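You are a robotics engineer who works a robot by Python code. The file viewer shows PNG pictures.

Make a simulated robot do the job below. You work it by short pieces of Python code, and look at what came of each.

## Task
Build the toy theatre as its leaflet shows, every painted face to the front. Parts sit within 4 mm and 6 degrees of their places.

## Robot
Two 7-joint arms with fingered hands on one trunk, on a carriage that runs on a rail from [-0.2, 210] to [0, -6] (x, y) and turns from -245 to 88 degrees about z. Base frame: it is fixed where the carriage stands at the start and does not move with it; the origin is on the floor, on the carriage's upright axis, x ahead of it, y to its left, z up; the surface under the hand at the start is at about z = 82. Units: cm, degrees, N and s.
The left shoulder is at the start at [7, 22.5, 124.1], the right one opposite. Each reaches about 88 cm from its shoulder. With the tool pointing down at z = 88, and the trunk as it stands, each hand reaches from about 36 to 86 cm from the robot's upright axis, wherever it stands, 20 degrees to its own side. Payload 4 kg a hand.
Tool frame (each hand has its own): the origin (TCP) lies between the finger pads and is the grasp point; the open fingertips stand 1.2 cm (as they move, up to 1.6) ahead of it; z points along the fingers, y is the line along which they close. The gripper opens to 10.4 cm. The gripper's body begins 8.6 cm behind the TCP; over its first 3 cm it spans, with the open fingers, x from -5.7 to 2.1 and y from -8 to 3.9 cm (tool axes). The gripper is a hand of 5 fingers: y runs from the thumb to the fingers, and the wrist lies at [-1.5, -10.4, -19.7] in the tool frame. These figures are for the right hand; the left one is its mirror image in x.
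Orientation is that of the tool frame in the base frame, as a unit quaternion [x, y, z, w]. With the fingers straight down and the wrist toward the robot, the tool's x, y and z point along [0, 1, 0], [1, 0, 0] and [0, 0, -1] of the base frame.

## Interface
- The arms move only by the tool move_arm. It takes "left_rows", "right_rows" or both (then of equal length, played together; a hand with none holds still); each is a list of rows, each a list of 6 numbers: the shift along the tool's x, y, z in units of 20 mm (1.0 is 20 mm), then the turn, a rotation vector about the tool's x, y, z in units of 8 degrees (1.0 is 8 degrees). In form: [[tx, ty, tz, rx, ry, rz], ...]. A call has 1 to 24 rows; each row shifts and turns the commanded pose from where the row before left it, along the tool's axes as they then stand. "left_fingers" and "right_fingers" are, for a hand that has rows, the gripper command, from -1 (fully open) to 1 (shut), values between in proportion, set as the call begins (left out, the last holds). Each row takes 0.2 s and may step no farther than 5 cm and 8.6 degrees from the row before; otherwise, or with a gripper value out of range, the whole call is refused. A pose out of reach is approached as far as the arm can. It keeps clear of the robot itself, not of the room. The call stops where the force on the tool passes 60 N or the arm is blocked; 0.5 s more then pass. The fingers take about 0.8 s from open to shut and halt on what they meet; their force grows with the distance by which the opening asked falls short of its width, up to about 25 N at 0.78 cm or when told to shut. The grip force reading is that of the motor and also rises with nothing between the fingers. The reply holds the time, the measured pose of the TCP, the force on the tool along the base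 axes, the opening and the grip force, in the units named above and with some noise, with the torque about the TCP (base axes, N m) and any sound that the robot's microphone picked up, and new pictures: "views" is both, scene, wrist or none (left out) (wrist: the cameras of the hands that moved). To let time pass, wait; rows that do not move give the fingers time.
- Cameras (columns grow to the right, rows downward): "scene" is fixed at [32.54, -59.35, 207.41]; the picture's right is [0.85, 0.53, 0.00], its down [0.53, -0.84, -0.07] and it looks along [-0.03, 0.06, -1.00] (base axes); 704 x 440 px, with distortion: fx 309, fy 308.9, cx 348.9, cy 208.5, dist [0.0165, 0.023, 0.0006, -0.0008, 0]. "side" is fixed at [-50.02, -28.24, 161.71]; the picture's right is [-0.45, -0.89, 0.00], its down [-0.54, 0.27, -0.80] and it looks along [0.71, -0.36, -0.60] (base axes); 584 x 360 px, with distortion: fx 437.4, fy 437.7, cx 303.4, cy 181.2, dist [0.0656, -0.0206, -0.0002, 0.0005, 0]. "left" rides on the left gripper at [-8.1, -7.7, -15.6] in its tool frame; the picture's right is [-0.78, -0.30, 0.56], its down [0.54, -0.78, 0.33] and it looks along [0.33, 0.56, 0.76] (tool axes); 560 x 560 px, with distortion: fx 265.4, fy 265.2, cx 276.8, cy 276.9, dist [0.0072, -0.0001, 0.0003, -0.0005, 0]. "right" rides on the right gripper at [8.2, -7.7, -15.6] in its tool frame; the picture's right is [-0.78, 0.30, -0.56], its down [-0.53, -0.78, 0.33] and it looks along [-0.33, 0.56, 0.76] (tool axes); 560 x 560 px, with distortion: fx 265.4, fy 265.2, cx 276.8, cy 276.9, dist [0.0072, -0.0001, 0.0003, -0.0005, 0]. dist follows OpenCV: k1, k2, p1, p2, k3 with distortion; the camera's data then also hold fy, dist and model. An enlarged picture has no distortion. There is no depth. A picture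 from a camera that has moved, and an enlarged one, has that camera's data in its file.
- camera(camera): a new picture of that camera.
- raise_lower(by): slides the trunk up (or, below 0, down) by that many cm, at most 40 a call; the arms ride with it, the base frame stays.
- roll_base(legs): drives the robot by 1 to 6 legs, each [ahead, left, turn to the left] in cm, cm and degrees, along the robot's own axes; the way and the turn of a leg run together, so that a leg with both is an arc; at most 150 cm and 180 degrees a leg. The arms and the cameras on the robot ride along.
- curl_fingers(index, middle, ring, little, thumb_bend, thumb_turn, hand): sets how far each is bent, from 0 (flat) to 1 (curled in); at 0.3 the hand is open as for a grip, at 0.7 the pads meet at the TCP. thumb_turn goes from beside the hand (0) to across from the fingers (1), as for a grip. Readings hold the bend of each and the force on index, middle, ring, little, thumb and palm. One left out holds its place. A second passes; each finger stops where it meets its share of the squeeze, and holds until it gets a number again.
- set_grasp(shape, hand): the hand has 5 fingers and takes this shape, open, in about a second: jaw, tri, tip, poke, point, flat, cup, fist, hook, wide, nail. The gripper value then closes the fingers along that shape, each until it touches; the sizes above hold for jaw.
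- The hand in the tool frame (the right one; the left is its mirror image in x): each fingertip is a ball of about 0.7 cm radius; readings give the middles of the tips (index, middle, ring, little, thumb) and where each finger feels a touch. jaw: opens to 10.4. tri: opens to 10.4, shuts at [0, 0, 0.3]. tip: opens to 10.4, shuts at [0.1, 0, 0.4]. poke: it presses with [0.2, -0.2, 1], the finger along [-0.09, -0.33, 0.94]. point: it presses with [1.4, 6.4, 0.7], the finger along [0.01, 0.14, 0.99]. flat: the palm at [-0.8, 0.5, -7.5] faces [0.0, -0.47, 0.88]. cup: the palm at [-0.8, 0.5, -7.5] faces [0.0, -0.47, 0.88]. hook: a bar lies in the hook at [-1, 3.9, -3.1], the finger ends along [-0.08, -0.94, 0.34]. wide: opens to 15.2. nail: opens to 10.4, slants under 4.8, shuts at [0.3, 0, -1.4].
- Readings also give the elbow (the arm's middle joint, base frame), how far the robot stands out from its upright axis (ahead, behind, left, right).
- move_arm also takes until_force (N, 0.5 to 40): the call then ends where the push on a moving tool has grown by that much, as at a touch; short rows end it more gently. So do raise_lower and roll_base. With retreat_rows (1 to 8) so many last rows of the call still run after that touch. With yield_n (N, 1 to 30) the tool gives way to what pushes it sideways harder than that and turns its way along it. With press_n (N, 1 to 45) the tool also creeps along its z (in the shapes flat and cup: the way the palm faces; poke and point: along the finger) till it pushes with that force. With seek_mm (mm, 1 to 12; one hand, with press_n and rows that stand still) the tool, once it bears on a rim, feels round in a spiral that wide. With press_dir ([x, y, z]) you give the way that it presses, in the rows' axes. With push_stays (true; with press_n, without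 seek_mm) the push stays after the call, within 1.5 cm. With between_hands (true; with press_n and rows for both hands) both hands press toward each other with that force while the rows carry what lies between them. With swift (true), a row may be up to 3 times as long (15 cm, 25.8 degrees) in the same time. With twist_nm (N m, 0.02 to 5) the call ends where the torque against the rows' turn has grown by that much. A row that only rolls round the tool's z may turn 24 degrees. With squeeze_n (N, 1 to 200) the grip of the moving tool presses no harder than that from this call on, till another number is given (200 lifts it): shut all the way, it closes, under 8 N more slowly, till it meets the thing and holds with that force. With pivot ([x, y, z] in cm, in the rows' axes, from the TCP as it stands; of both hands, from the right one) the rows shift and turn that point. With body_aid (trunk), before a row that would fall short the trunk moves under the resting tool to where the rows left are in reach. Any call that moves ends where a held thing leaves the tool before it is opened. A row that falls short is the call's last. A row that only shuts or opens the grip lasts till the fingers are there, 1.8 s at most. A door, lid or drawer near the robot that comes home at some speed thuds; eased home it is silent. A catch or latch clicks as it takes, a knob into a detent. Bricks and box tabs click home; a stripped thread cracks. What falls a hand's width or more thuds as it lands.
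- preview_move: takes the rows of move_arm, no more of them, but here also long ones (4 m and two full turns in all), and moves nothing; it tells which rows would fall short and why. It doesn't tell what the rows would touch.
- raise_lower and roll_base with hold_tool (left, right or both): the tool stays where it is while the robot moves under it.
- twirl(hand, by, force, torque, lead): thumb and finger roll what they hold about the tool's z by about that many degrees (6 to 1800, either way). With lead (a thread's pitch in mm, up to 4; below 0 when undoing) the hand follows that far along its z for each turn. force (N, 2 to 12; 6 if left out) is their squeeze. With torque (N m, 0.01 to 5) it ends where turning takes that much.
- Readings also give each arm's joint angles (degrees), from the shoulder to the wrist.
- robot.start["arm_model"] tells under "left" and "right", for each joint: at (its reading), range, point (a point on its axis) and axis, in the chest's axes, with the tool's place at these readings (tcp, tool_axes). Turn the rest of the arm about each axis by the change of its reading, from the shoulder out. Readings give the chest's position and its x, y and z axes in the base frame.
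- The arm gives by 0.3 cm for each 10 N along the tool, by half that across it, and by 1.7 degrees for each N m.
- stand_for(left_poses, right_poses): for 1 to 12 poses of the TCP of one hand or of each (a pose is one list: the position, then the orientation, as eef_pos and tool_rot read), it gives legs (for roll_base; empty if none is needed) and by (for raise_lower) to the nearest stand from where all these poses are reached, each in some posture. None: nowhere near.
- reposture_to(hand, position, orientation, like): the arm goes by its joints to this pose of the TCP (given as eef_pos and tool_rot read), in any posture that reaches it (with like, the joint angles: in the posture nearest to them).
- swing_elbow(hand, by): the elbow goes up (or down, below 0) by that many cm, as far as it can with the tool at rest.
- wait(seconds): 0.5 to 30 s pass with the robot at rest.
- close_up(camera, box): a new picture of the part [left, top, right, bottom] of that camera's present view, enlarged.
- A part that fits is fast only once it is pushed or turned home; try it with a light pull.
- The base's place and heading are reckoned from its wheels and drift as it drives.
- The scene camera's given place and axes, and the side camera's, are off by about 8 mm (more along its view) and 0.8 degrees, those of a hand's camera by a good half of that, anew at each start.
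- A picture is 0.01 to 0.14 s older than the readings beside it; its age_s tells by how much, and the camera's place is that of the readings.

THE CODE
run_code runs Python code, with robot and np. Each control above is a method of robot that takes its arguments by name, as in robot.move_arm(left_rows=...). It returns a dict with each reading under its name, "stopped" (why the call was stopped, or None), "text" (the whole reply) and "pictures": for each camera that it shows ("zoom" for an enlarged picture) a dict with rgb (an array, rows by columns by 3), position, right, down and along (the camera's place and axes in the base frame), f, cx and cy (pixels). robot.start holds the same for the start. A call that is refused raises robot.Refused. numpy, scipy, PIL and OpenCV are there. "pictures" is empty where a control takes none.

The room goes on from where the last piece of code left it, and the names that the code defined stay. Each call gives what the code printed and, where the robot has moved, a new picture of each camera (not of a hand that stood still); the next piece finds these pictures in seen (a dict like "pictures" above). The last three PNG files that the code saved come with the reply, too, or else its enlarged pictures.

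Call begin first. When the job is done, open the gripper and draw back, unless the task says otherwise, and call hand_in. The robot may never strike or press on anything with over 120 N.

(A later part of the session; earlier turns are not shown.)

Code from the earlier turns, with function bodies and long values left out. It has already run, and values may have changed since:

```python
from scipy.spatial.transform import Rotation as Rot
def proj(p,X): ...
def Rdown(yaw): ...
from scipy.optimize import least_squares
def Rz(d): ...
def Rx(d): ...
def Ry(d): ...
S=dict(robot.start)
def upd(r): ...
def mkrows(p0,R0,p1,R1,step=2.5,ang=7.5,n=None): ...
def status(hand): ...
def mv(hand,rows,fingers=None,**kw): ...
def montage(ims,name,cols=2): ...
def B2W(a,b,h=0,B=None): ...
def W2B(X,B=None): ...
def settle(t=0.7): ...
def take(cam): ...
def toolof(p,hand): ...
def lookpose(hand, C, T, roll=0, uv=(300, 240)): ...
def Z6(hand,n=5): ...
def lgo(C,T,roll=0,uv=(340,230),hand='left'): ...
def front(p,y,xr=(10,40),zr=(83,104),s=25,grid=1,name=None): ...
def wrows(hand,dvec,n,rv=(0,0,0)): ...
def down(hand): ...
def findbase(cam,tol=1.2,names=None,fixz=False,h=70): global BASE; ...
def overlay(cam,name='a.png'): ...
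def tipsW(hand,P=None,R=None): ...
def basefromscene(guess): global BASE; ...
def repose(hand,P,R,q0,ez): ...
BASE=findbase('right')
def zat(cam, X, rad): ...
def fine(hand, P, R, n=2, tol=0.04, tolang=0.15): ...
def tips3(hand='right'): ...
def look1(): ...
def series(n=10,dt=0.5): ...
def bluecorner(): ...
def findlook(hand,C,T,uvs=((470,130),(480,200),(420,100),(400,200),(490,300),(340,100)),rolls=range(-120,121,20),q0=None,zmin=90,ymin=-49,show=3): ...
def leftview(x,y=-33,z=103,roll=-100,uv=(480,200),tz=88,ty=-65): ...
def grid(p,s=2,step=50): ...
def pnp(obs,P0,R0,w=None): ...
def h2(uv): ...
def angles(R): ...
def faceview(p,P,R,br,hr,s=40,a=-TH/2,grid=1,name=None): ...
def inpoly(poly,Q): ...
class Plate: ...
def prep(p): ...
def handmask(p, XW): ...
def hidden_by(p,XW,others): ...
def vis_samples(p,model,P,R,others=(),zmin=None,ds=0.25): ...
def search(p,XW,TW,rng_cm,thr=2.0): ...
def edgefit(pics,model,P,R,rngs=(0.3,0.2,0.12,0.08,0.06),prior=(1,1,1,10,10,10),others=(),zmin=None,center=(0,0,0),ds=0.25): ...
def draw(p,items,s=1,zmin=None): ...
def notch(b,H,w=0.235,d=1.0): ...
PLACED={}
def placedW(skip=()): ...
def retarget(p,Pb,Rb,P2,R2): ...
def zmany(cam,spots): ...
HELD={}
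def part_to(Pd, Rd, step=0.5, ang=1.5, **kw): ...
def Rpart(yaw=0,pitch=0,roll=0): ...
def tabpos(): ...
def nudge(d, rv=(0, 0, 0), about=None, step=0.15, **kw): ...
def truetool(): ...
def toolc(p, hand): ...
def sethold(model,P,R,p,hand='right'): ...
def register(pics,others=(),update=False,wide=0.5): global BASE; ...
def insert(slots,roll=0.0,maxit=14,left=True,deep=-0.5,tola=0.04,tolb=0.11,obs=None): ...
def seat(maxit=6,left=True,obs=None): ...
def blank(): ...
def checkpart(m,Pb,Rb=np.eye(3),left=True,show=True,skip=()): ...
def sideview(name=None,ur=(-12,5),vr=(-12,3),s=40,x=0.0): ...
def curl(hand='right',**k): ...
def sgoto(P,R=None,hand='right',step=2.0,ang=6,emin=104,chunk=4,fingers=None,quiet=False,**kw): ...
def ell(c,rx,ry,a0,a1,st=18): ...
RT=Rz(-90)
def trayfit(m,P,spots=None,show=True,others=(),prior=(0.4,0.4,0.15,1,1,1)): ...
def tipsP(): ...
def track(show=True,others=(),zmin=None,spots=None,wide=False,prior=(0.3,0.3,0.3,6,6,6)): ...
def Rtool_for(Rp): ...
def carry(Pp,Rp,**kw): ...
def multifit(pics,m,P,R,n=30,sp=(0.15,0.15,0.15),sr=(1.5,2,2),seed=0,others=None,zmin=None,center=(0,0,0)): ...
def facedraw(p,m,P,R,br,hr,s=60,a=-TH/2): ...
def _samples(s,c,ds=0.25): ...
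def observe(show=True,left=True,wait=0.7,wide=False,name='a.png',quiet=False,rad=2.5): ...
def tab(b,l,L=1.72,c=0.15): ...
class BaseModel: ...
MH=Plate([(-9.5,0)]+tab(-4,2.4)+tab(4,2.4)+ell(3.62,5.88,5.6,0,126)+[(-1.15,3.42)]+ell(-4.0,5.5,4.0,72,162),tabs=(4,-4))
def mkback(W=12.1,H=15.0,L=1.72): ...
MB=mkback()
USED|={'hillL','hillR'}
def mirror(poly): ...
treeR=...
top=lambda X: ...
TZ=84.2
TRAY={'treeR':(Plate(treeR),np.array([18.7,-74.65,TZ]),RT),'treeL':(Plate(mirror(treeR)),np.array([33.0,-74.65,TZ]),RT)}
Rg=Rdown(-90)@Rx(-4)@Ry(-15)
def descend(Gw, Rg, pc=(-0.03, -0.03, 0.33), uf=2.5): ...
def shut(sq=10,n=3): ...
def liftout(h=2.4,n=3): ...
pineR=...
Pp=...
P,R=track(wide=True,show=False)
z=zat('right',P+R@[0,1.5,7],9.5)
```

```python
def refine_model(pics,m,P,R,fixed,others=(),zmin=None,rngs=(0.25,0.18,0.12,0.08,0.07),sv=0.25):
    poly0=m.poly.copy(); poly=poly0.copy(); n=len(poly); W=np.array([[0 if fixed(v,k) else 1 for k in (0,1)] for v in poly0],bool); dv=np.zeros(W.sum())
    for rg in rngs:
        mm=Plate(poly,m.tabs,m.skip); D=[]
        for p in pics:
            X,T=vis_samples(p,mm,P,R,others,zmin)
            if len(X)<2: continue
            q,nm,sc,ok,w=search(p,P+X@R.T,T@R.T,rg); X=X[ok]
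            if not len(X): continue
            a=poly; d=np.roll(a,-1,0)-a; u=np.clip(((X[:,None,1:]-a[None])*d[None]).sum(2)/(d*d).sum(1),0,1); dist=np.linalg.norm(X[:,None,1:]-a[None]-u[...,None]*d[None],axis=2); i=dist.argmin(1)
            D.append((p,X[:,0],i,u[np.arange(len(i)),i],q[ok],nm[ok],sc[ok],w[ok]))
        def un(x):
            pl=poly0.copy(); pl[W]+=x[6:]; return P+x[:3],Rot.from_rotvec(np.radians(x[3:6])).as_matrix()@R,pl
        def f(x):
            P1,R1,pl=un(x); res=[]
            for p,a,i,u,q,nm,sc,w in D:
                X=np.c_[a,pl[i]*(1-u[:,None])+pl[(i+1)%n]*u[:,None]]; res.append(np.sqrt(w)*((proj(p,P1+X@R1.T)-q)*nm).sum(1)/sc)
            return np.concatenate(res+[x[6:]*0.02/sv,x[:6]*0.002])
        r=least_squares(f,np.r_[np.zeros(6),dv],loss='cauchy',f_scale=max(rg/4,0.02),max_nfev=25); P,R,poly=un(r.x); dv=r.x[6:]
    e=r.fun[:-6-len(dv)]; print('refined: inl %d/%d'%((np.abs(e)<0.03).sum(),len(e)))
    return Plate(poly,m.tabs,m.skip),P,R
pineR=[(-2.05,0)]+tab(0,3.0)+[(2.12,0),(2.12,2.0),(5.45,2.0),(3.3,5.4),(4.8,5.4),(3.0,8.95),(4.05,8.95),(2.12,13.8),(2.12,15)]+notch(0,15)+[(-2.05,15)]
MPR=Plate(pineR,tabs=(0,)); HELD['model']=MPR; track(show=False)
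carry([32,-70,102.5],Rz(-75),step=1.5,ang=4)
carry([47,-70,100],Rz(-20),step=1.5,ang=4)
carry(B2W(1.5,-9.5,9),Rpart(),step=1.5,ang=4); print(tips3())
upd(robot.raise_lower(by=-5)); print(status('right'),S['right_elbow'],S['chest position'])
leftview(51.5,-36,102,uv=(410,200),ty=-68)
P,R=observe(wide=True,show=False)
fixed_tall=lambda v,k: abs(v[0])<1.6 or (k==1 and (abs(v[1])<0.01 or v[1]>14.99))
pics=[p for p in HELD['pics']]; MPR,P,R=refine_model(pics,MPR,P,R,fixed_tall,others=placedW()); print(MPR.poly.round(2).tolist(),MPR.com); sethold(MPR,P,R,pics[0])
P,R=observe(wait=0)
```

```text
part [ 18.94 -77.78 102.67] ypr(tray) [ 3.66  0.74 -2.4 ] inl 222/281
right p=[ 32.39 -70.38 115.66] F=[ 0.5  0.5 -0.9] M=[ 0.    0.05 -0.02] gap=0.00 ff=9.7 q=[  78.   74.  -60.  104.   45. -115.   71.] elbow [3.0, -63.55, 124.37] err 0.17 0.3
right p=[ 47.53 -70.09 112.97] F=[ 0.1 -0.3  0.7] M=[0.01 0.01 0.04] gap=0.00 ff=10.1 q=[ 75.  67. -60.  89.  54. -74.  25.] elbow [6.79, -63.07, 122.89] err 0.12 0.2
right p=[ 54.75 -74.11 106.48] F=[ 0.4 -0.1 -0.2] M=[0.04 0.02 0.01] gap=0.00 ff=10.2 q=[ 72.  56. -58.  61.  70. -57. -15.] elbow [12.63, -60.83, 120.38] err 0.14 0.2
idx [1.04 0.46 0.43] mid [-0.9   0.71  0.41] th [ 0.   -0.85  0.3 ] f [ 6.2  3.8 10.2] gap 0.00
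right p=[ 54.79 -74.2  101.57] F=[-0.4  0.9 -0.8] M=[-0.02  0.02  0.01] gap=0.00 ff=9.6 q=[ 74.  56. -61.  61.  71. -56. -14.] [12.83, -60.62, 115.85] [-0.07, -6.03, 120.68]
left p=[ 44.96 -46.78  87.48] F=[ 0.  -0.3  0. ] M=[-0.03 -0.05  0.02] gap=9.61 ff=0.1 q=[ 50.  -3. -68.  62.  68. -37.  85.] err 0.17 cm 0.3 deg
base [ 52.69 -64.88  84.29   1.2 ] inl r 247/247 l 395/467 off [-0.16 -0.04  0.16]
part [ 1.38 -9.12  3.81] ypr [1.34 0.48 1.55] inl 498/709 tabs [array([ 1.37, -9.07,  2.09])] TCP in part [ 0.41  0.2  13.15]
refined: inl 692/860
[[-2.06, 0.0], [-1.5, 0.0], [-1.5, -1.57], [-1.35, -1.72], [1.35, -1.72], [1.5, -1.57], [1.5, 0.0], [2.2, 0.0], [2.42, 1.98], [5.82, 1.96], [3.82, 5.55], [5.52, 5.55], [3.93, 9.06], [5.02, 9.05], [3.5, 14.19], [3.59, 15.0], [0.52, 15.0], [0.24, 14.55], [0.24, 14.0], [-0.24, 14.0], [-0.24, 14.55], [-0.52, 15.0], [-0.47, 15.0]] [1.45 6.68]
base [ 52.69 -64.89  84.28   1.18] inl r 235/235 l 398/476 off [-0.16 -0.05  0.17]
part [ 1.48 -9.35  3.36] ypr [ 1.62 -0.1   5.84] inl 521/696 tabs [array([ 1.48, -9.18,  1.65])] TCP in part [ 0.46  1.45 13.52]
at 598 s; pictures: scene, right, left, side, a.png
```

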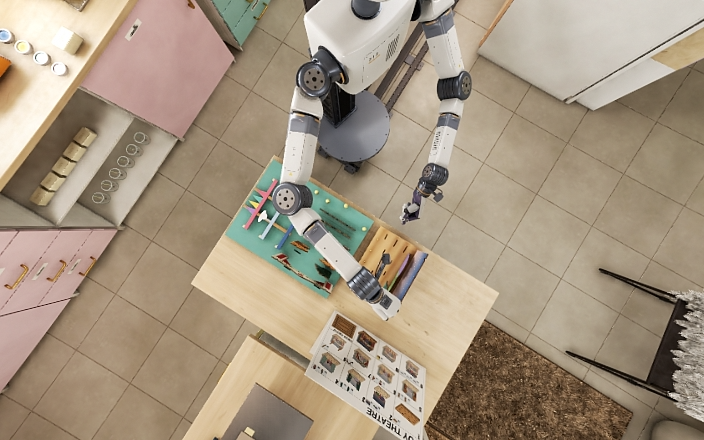

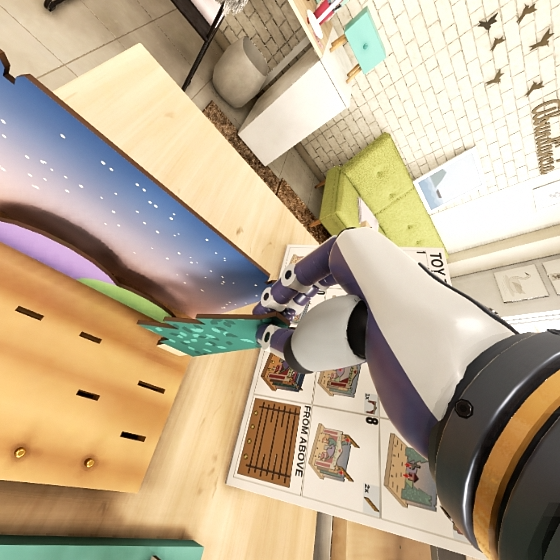

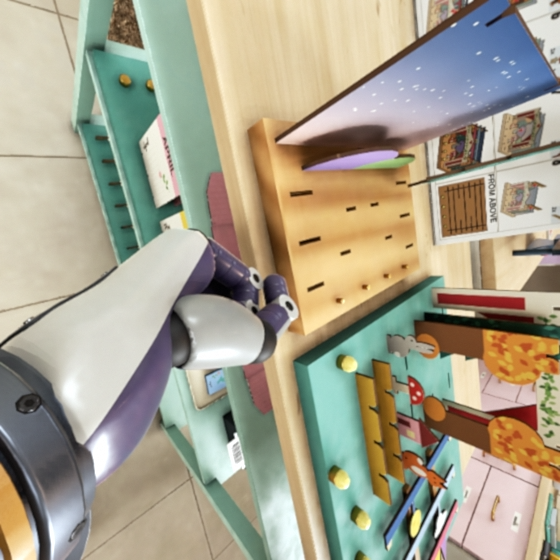

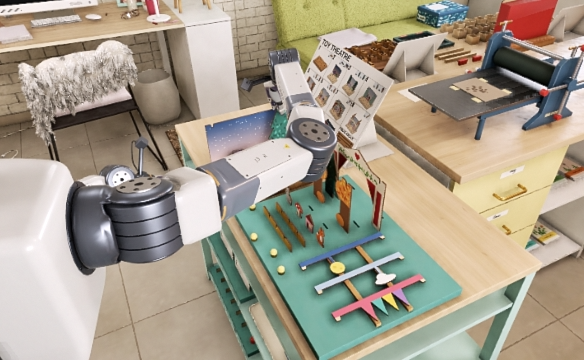

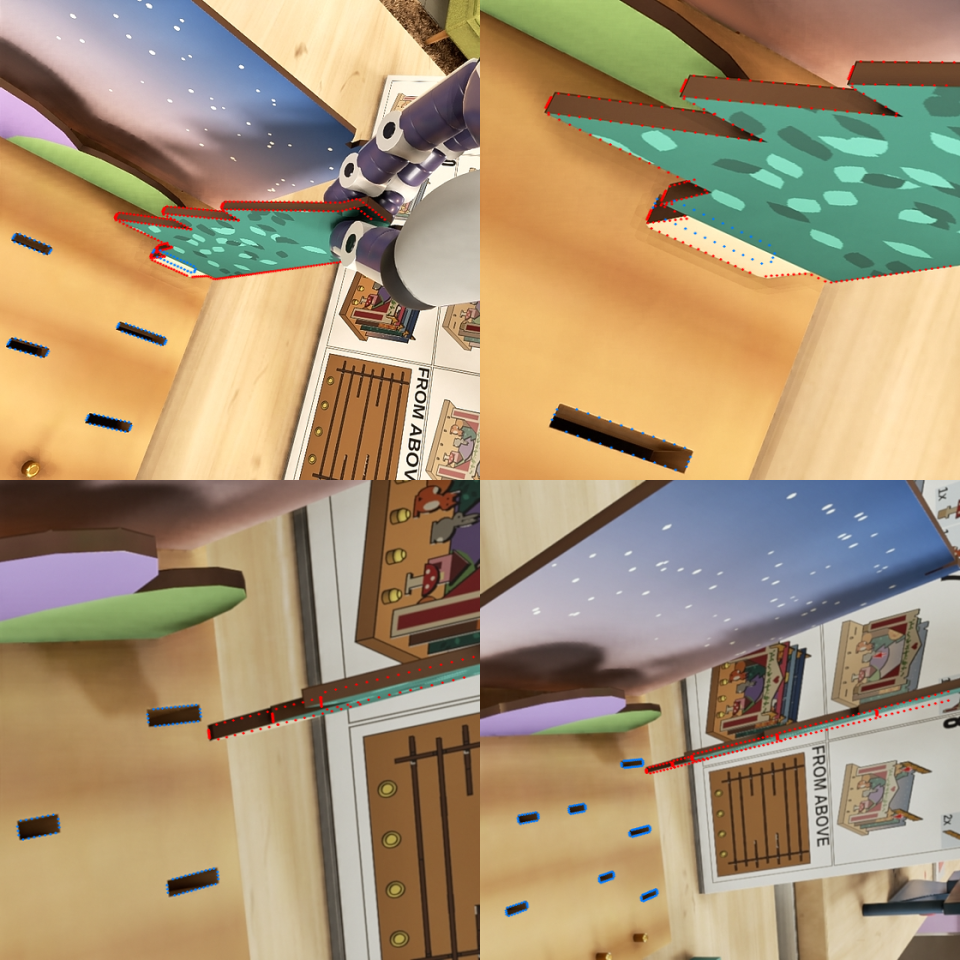

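```python
def refine_param(pics,fn,th0,P,R,tabs=(0,),others=(),zmin=None,rngs=(0.25,0.18,0.12,0.08,0.07),sv=0.25,skip=None):
    th0=np.array(th0,float); th=th0.copy()
    for rg in rngs:
        poly=np.array(fn(th),float); n=len(poly); mm=Plate(poly,tabs,skip); D=[]
        for p in pics:
            X,T=vis_samples(p,mm,P,R,others,zmin)
            if len(X)<2: continue
            q,nm,sc,ok,w=search(p,P+X@R.T,T@R.T,rg); X=X[ok]
            if not len(X): continue
            a=poly; d=np.roll(a,-1,0)-a; u=np.clip(((X[:,None,1:]-a[None])*d[None]).sum(2)/(d*d).sum(1),0,1); dist=np.linalg.norm(X[:,None,1:]-a[None]-u[...,None]*d[None],axis=2); i=dist.argmin(1)
            D.append((p,X[:,0],i,u[np.arange(len(i)),i],q[ok],nm[ok],sc[ok],w[ok]))
        def un(x): return P+x[:3],Rot.from_rotvec(np.radians(x[3:6])).as_matrix()@R,x[6:]
        def f(x):
            P1,R1,t=un(x); pl=np.array(fn(t),float); res=[]
            for p,a,i,u,q,nm,sc,w in D:
                X=np.c_[a,pl[i]*(1-u[:,None])+pl[(i+1)%n]*u[:,None]]; res.append(np.sqrt(w)*((proj(p,P1+X@R1.T)-q)*nm).sum(1)/sc)
            return np.concatenate(res+[(x[6:]-th0)*0.03/sv,x[:6]*0.002])
        r=least_squares(f,np.r_[np.zeros(6),th],loss='cauchy',f_scale=max(rg/4,0.02),max_nfev=20); P,R,th=un(r.x)
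    e=r.fun[:-6-len(th)]; return th,P,R,int((np.abs(e)<0.03).sum()),len(e)
def pinefn(t):
    wo,wi,h3,b3,h2,b2,i2,h1,b1,i1,h0=t
    return [(-wo,0)]+tab(0,3.0)+[(wi,0),(wi,h3),(b3,h3),(i2,h2),(b2,h2),(i1,h1),(b1,h1),(wi,h0),(wi,15)]+notch(0,15)+[(-wo,15)]
thp=[2.05,2.12,2.0,5.45,5.4,4.8,3.3,8.95,4.05,3.0,13.8]
# rim of the base from the sharp left view
class Lines:
    def __init__(s,segs,ds=0.4):
        X=[];T=[]
        for a,b in segs:
            a,b=np.array(a,float),np.array(b,float); L=np.linalg.norm(b-a)
            for u in np.arange(ds/2,L,ds): X.append(a+(b-a)*u/L); T.append((b-a)/L)
        s.X=np.array(X); s.T=np.array(T)
    def samples(s,c,ds=None): return s.X,s.T
for cam in ('left','right'):
    pp=zmany(cam,[(B2W(-5,7),8),(B2W(-5,-7),8),(B2W(2,8),8)]); pp,ib=register(pp,[(MPR,HELD['P'],HELD['Rw'])],update=(cam=='right')); print(cam,ib['inl'],ib['ntot'],BASE,ib['tilt'])
    for nm,seg,ax in (('front',((-10.9,-12,0),(-10.9,12,0)),0),('left',((-10,13,0),(6,13,0)),1),('right',((-10,-13,0),(0,-13,0)),1)):
        pr_=np.full(6,1e-3); pr_[ax]=0.5
        P,R,info=edgefit(pp,Lines([seg]),BASE[:3],Rz(BASE[3]),rngs=(0.25,0.15,0.1),prior=pr_,others=placedW()); print('  ',nm,seg[0][ax]+W2B(P)[ax],info['inl'],info['ntot'])
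blank()
```

```text
left 505 505 [ 52.69 -64.89  84.28   1.18] [ 0.05 -0.03  0.05]
   front -10.85863923251141 85 88
   left 12.999893568638578 61 61
   right -12.983199127783088 25 25
right 113 113 [ 52.69 -64.88  84.28   1.2 ] [-0.05  0.06  0.02]
   front -10.852974162222807 24 24
   left 13.0 0 0
   right -12.99268507045419 25 25
at 598 s; pictures: a.png
```

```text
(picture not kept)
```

```python
_BM=BaseModel
class BaseModel(_BM):
    def __init__(s,used=()):
        _BM.__init__(s,used); L=Lines([((-10.855,-12.8,0),(-10.855,12.8,0)),((-10.6,13,0),(6,13,0)),((-10.6,-13,0),(6,-13,0))],ds=0.45)
        s.X=np.vstack([s.X,L.X]); s.T=np.vstack([s.T,L.T])
_BM.__init__.__qualname__
MPR=Plate(pinefn(thp),tabs=(0,)); HELD['model']=MPR
pics0=HELD['pics']; P=B2W(1.38,-9.12,3.81); R=Rpart(1.34,0.48,1.55); sethold(MPR,P,R,pics0[0])
P,R=observe(wait=0,show=False); pics=HELD['pics']; res=[]
for dy in (-4,-2,0,2):
    for dr in (-1.5,1.5):
        c=np.array([0,0,6.]); R1=R@Rz(dy)@Rx(dr); o=refine_param(pics,pinefn,thp,P+R@c-R1@c,R1,others=placedW()); res.append(o); print(dy,dr,o[0],W2B(o[1]),angles(o[2]),o[3:])
o=max(res,key=lambda o:o[3]); thp=o[0]; MPR=Plate(pinefn(thp),tabs=(0,)); sethold(MPR,o[1],o[2],pics[0]); P,R=observe(wait=0)
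```

```text
base [ 52.69 -64.89  84.28   1.19] inl r 295/296 l 544/638 off [-0.16 -0.06  0.16]
part [ 1.4  -9.13  3.77] ypr [1.27 0.51 1.45] inl 490/703 tabs [array([ 1.38, -9.09,  2.05])] TCP in part [ 0.4   0.19 13.2 ]
-4 -1.5 [ 2.07  2.09  1.78  5.5   6.15  5.2   3.57  9.58  4.47  3.64 15.52] [ 1.5  -9.28  3.45] [0.86 1.35 2.86] (647, 803)
-4 1.5 [ 2.12  2.09  2.46  6.32  6.23  5.26  3.21  8.6   4.14  3.92 13.57] [ 1.51 -9.28  3.45] [1.19 1.46 2.89] (626, 801)
-2 -1.5 [ 2.09  2.09  1.78  5.5   5.19  4.92  3.07  8.59  4.13  2.9  13.5 ] [ 1.51 -9.29  3.44] [0.81 1.46 2.91] (781, 937)
-2 1.5 [ 2.1   2.09  1.78  5.5   5.2   4.93  4.25  8.59  4.13  2.91 13.51] [ 1.51 -9.28  3.45] [0.99 1.48 2.91] (717, 882)
0 -1.5 [ 2.01  2.04  1.87  5.41  5.31  4.77  3.05  8.84  3.98  2.89 13.87] [ 1.48 -9.25  3.48] [0.12 0.57 1.47] (698, 912)
0 1.5 [ 2.01  2.12  2.27  5.45  5.81  4.84  3.15  9.26  4.03  2.98 14.19] [ 1.42 -9.18  3.62] [ 1.2  -0.05  0.63] (691, 855)
2 -1.5 [ 2.01  2.12  2.27  5.46  5.81  4.84  3.15  9.25  4.03  2.98 14.19] [ 1.42 -9.18  3.62] [ 1.21 -0.04  0.64] (688, 856)
2 1.5 [ 2.1   2.2   2.14  5.59  5.51  5.    3.33  8.86  4.21  3.12 13.8 ] [ 1.44 -9.23  3.57] [2.16 1.11 2.51] (684, 852)
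base [ 52.7  -64.88  84.27   1.19] inl r 295/295 l 549/634 off [-0.16 -0.06  0.16]
part [ 1.51 -9.29  3.45] ypr [0.87 1.5  2.95] inl 625/718 tabs [array([ 1.46, -9.2 ,  1.73])] TCP in part [ 0.06  0.71 13.51]
at 598 s; pictures: a.png
```

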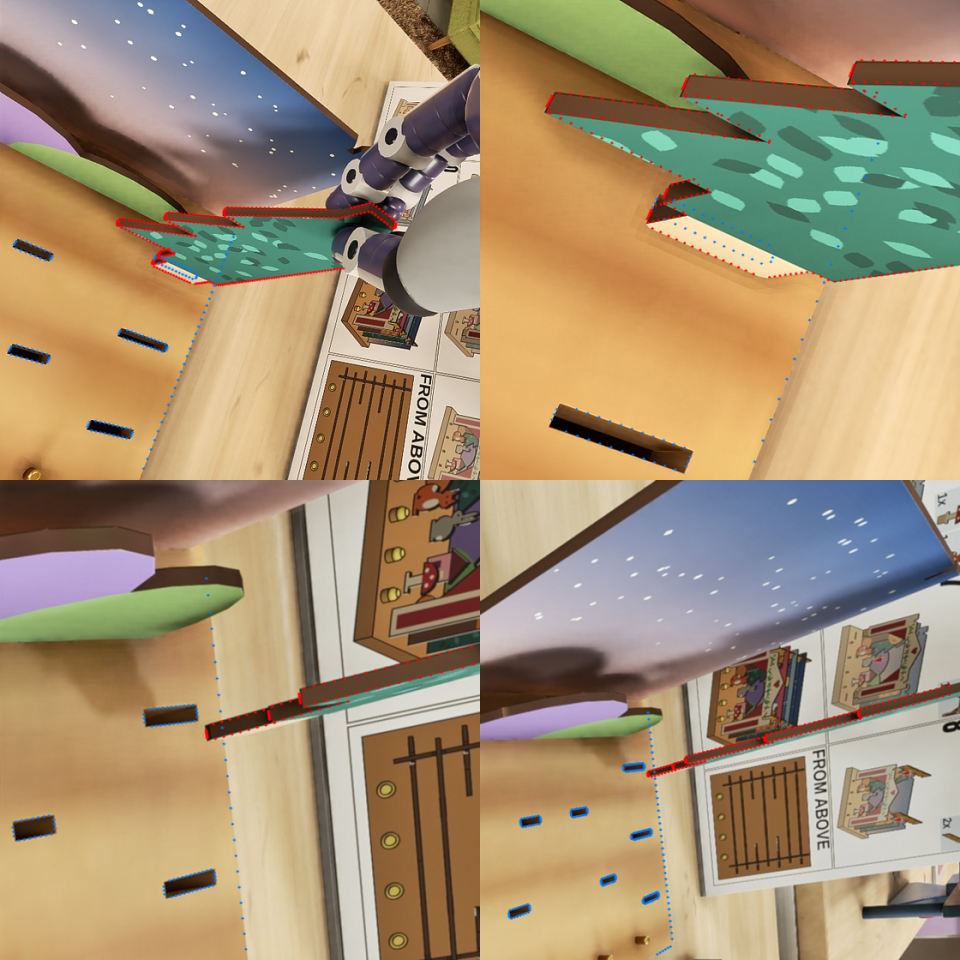

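```python
import inspect
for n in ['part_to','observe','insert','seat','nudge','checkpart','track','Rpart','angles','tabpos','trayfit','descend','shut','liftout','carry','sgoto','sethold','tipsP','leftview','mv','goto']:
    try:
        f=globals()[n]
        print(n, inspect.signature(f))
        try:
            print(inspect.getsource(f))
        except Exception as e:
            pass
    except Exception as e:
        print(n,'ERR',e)
status()
```

```text
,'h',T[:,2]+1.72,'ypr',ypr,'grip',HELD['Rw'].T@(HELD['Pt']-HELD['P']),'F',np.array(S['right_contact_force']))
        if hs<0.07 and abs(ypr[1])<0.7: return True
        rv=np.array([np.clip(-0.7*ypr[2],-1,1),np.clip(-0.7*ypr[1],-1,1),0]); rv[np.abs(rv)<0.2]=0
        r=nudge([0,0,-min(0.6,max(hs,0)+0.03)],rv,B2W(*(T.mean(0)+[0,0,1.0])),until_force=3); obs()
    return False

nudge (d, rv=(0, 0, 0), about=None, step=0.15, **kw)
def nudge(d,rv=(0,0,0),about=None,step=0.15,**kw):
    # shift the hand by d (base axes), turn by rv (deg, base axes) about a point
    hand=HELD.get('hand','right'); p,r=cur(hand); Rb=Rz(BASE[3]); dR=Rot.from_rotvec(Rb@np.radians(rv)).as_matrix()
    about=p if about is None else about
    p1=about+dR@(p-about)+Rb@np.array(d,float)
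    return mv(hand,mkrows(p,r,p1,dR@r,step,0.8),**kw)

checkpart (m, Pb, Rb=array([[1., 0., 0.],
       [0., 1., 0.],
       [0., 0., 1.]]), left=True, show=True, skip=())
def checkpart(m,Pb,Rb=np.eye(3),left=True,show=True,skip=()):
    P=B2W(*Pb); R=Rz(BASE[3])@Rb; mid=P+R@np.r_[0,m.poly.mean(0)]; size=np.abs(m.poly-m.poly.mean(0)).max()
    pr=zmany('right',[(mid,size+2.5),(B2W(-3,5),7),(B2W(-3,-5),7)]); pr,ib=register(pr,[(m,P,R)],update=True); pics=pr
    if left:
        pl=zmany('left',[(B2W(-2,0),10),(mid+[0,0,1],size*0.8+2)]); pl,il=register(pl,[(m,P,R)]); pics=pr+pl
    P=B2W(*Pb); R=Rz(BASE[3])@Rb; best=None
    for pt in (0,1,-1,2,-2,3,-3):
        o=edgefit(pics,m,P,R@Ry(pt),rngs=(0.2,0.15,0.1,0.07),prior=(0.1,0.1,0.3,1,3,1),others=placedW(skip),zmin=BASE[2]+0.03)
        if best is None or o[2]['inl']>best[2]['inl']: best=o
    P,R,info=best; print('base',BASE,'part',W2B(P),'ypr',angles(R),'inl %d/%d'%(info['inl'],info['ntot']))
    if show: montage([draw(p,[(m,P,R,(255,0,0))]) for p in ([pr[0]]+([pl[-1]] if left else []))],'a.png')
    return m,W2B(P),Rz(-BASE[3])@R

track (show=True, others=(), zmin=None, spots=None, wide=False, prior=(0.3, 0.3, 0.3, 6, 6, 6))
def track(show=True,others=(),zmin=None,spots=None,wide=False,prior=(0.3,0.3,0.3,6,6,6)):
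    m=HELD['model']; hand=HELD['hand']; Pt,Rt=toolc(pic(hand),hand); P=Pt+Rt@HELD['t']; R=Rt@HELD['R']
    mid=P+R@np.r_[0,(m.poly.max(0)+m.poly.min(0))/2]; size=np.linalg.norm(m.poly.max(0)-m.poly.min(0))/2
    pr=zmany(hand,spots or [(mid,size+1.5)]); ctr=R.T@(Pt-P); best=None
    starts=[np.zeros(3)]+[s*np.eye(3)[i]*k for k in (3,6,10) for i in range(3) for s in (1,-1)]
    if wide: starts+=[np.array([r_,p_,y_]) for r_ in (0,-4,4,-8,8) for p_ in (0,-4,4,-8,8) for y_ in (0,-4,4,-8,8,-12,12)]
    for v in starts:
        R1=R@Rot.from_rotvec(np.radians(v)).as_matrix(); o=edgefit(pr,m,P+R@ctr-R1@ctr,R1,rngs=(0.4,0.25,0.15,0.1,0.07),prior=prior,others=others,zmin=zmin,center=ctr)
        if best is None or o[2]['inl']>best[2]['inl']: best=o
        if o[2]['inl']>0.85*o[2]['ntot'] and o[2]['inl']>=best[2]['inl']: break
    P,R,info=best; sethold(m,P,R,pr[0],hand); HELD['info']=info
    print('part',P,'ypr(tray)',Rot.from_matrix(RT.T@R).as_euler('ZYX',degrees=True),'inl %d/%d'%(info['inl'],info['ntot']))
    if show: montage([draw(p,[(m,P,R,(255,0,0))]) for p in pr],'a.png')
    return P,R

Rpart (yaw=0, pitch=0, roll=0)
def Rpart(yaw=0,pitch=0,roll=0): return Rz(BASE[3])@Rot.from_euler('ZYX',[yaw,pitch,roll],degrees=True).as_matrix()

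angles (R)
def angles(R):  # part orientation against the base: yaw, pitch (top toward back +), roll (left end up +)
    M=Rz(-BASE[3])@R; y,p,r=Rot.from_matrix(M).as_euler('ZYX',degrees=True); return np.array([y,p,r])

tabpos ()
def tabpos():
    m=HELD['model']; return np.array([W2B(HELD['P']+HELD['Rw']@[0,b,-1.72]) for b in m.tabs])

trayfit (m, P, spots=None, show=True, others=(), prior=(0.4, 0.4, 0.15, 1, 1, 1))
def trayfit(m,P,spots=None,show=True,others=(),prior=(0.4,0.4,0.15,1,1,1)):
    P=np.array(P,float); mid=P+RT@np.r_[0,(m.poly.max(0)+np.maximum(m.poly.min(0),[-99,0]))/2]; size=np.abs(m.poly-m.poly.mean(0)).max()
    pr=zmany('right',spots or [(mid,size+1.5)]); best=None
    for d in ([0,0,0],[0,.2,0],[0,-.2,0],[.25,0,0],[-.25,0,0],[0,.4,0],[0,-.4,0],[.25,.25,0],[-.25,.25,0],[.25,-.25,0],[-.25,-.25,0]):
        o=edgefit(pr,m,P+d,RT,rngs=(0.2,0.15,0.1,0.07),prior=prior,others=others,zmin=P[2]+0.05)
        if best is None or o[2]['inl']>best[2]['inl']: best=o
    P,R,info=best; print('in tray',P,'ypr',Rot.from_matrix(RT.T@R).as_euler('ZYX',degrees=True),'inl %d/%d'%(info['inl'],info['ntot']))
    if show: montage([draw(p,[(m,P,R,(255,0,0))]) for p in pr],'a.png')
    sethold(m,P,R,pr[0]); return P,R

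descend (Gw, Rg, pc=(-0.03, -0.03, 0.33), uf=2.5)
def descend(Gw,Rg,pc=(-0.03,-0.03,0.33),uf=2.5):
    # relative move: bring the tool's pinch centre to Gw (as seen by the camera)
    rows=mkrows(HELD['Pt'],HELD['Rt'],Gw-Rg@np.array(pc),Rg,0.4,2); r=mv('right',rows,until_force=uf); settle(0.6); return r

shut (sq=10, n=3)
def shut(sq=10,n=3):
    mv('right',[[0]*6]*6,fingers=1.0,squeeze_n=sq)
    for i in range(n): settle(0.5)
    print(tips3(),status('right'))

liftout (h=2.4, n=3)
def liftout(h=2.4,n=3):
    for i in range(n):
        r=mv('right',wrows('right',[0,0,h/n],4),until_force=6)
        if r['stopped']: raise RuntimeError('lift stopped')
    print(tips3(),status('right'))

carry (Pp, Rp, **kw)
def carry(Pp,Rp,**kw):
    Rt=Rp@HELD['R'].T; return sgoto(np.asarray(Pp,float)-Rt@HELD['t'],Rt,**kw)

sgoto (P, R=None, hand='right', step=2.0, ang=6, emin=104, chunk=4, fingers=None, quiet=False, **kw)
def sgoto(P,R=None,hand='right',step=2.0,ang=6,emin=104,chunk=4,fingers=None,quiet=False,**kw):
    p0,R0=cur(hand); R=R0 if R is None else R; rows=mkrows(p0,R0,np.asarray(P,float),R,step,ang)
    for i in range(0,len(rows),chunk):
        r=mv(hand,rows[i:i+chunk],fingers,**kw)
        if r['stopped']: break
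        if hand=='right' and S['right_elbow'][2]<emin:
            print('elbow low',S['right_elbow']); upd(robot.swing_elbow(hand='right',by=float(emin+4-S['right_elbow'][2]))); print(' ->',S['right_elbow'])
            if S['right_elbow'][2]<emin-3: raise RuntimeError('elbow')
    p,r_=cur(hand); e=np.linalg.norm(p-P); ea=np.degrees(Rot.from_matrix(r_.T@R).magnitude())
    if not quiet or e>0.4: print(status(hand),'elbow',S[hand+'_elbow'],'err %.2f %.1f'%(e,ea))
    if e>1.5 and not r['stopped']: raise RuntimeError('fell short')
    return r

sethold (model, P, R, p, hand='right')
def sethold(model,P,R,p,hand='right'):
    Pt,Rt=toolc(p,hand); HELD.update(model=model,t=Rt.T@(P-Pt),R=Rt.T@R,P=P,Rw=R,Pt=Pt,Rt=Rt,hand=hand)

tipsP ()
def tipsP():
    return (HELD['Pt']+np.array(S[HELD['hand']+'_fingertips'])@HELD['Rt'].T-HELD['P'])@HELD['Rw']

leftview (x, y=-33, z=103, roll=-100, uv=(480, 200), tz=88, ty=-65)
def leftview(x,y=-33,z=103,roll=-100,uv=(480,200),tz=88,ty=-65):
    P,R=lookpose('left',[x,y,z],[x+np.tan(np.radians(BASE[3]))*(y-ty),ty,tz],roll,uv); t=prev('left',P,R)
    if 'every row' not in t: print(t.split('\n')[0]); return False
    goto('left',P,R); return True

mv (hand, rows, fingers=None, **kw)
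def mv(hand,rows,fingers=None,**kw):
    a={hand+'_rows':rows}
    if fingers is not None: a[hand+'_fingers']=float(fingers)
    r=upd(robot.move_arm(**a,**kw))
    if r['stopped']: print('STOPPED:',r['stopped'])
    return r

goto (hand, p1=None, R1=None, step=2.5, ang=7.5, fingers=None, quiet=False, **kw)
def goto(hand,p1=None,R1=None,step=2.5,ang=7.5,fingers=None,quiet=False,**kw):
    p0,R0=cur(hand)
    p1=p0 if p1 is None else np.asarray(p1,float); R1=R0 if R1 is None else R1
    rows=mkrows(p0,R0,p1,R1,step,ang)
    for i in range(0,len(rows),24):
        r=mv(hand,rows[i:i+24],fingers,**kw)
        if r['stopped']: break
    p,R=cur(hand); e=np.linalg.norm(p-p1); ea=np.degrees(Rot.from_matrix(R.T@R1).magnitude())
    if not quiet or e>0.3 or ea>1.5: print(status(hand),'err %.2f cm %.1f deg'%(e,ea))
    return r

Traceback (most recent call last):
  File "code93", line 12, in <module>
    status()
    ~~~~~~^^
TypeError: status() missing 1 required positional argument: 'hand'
at 598 s; pictures: none, as the robot has not moved
```

```python
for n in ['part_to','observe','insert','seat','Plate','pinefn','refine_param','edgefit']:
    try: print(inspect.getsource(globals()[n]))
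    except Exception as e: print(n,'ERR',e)
print(status('right'))
```

```text
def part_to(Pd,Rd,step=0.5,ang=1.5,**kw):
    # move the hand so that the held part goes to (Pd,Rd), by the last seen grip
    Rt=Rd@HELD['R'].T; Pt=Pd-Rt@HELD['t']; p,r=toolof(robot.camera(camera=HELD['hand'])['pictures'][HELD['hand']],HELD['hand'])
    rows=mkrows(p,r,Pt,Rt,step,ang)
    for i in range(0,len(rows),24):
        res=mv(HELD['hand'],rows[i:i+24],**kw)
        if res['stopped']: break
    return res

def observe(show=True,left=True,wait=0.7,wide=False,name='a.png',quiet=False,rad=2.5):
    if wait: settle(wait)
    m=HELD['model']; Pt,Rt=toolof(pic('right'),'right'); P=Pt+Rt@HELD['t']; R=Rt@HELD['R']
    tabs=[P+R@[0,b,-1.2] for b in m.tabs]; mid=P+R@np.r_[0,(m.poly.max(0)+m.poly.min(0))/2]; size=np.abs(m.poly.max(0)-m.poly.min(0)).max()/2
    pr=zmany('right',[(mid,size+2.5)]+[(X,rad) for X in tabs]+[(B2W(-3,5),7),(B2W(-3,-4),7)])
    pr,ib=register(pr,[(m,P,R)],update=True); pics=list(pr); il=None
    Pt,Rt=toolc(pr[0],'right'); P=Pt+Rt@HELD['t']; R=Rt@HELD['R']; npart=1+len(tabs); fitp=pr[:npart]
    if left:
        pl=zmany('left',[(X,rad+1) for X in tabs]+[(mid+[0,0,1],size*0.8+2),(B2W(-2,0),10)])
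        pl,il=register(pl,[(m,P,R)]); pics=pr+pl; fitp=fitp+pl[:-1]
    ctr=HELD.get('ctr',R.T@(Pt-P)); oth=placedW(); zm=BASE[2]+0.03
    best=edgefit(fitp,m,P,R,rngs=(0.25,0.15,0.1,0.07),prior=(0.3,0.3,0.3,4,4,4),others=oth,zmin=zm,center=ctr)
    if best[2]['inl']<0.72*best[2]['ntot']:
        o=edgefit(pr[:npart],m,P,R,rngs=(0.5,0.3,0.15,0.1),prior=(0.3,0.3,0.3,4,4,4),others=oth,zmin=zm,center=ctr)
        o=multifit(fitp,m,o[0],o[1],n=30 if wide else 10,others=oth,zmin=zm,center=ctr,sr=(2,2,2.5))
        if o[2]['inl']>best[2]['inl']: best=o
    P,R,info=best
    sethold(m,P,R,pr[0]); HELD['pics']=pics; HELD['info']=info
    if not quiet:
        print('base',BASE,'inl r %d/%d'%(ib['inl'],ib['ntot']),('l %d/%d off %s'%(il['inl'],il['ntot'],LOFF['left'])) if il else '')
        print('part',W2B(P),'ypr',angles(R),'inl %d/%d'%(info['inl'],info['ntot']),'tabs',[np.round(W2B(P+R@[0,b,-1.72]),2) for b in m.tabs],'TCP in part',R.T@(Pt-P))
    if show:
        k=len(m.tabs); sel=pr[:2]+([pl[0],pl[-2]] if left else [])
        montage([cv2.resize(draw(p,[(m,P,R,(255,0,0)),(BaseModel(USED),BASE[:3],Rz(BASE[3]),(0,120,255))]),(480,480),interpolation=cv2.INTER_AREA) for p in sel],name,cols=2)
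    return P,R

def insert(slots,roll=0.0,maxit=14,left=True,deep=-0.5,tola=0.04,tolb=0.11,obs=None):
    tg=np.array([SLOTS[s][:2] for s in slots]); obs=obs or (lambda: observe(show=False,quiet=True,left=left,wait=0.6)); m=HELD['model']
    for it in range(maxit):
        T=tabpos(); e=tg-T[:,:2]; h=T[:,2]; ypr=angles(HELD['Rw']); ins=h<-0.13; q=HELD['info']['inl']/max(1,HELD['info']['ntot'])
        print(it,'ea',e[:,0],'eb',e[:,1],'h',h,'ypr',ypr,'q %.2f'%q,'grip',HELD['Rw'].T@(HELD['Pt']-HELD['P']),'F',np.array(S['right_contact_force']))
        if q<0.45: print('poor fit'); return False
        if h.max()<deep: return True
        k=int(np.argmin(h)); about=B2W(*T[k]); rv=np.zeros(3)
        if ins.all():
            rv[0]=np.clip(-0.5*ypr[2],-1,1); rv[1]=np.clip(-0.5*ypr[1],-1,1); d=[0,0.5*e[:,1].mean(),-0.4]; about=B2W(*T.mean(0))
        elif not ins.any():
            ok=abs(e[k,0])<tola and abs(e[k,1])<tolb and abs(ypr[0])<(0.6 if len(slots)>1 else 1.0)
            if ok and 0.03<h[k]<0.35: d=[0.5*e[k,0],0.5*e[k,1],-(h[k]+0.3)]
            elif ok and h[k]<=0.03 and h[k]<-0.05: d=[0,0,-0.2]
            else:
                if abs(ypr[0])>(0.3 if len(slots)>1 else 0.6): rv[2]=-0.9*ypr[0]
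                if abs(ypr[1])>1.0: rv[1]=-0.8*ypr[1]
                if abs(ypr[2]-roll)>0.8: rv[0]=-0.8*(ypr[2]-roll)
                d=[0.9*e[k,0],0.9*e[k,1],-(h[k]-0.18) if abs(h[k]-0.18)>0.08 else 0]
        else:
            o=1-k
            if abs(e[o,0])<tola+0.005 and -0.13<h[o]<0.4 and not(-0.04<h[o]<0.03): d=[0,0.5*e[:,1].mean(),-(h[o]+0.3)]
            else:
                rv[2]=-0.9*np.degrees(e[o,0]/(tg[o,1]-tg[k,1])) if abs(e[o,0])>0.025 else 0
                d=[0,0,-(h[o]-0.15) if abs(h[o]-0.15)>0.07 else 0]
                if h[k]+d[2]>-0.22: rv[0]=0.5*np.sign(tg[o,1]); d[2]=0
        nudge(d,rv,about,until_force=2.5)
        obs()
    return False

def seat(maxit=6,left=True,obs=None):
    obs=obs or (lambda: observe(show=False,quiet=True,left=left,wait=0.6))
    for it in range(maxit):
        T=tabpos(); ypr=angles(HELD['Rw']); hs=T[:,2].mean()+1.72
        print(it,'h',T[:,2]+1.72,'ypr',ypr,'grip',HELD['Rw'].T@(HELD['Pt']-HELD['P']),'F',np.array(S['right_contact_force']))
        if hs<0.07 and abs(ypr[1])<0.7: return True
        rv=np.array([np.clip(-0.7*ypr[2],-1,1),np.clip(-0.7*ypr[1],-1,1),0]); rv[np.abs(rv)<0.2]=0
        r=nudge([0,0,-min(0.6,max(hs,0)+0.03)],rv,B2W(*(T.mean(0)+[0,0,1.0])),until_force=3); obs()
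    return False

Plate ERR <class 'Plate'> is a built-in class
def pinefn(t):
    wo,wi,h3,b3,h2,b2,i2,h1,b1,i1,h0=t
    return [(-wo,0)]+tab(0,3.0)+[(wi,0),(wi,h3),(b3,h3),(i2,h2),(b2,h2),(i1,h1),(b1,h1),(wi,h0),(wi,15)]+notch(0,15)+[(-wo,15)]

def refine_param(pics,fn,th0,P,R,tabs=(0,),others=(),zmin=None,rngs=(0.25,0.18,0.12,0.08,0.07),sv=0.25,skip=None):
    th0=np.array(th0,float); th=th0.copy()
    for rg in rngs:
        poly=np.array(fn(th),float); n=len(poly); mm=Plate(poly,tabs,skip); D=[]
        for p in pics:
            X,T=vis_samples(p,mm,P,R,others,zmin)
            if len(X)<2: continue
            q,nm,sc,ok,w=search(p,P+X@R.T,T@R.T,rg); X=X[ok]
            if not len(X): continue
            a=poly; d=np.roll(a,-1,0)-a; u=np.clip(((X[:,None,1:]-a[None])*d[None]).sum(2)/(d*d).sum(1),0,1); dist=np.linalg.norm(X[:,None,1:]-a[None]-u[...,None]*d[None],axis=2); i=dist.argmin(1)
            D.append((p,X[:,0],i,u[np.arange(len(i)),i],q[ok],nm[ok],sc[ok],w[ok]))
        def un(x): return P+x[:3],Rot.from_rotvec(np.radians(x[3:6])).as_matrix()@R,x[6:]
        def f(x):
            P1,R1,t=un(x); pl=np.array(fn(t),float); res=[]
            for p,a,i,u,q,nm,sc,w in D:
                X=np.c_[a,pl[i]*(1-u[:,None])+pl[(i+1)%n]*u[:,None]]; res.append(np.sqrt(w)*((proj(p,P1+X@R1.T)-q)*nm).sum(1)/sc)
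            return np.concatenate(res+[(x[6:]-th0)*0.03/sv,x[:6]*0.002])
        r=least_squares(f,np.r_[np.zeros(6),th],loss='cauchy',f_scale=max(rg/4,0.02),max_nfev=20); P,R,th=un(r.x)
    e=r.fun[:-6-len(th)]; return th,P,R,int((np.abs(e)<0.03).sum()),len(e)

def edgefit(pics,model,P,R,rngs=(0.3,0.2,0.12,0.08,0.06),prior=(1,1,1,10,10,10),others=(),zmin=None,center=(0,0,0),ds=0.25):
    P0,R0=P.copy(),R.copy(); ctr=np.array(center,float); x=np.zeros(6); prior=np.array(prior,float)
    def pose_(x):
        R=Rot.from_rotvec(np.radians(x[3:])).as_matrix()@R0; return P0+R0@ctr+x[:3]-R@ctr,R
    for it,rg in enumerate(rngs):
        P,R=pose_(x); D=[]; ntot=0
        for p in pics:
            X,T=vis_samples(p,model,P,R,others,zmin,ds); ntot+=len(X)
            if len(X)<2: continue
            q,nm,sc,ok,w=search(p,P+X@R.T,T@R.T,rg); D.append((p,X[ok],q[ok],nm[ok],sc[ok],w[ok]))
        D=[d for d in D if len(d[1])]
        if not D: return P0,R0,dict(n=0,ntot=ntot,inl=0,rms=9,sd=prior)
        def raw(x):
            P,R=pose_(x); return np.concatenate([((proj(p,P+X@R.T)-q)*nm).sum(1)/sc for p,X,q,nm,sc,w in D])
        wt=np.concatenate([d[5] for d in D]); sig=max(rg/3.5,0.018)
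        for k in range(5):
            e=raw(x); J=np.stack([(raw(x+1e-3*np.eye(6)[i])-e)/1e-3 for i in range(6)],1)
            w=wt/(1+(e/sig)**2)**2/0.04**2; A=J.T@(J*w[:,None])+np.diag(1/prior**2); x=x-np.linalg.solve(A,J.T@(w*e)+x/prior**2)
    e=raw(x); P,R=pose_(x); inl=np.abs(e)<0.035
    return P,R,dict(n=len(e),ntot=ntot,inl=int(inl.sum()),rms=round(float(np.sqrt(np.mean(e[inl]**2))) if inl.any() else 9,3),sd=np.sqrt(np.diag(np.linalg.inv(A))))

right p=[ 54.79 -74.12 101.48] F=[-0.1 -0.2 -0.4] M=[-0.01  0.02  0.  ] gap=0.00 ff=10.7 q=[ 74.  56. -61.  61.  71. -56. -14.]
at 598 s; pictures: none, as the robot has not moved
```

```python
P,R=observe(show=False)
part_to(B2W(2.25,-10,2.3),Rpart())
P,R=observe()
```

```text
base [ 52.7  -64.88  84.28   1.19] inl r 294/295 l 565/634 off [-0.17 -0.07  0.15]
part [ 1.5  -9.3   3.45] ypr [0.88 1.51 2.97] inl 633/718 tabs [array([ 1.45, -9.21,  1.73])] TCP in part [ 0.06  0.71 13.5 ]
base [ 52.71 -65.08  84.37   1.18] inl r 304/306 l 562/615 off [-0.18  0.13  0.06]
part [ 2.33 -9.96  2.26] ypr [-0.45 -0.39  0.28] inl 754/884 tabs [array([ 2.35, -9.95,  0.54])] TCP in part [ 0.04  0.73 13.53]
at 600 s; pictures: scene, right, side, a.png
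```

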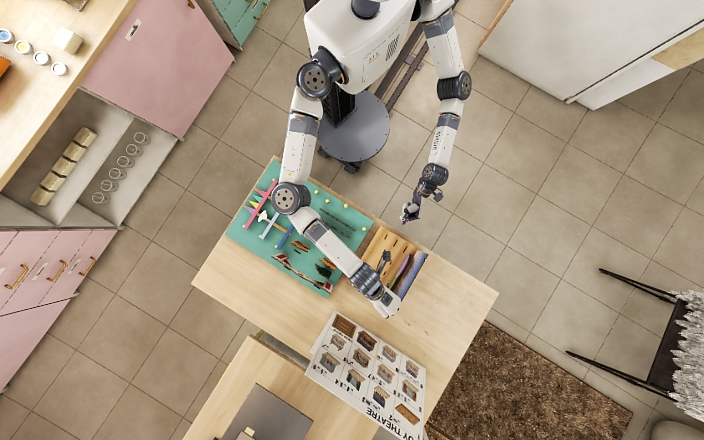

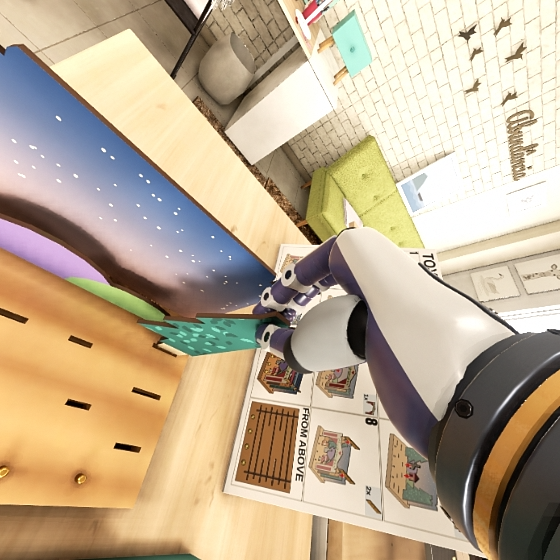

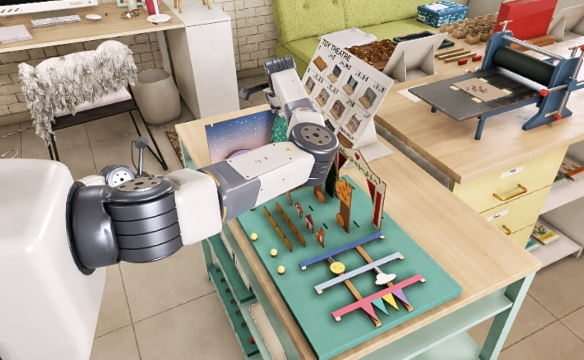

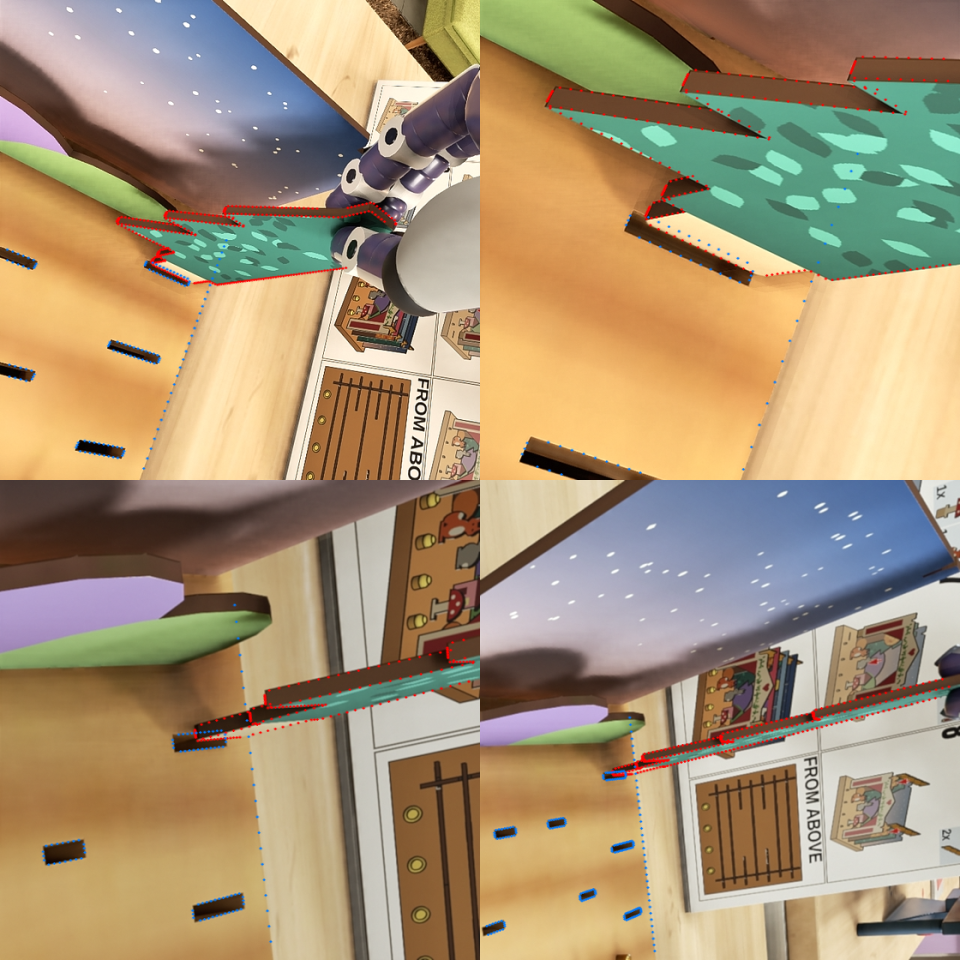

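```python
ok=insert(['pineR'],roll=0,tolb=0.06); print(ok)
if ok: print(seat())
P,R=observe()
```

```text
0 ea [-0.1] eb [-0.05] h [0.54] ypr [-0.45 -0.39  0.28] q 0.85 grip [ 0.04  0.73 13.53] F [-0.1  0.4  0. ]
1 ea [-0.02] eb [0.02] h [0.2] ypr [-0.4  -0.39  0.23] q 0.84 grip [ 0.04  0.72 13.53] F [ 0.4 -1.1 -1. ]
2 ea [0.] eb [0.02] h [-0.31] ypr [-0.26 -0.25  0.19] q 0.85 grip [ 0.06  0.7  13.5 ] F [-0.6 -0.4 -0.8]
3 ea [0.01] eb [-0.] h [-0.71] ypr [-0.32  0.09  0.  ] q 0.85 grip [ 0.09  0.67 13.45] F [-0.2 -0.5  0. ]
True
0 h [1.01] ypr [-0.32  0.09  0.  ] grip [ 0.09  0.67 13.45] F [-0.2 -0.5  0. ]
1 h [0.36] ypr [-0.28 -0.29  0.22] grip [ 0.07  0.7  13.51] F [-0.4  1.1  0.7]
2 h [0.01] ypr [-1.1   0.11  0.01] grip [ 0.02  0.74 13.54] F [-0.8  0.7 -1. ]
True
base [ 52.75 -65.02  84.5    1.11] inl r 283/294 l 477/556 off [-0.21  0.07 -0.07]
part [  2.23 -10.02   0.01] ypr [-1.1   0.12  0.05] inl 652/739 tabs [array([  2.23, -10.02,  -1.71])] TCP in part [ 0.02  0.74 13.54]
at 610 s; pictures: scene, right, side, a.png
```

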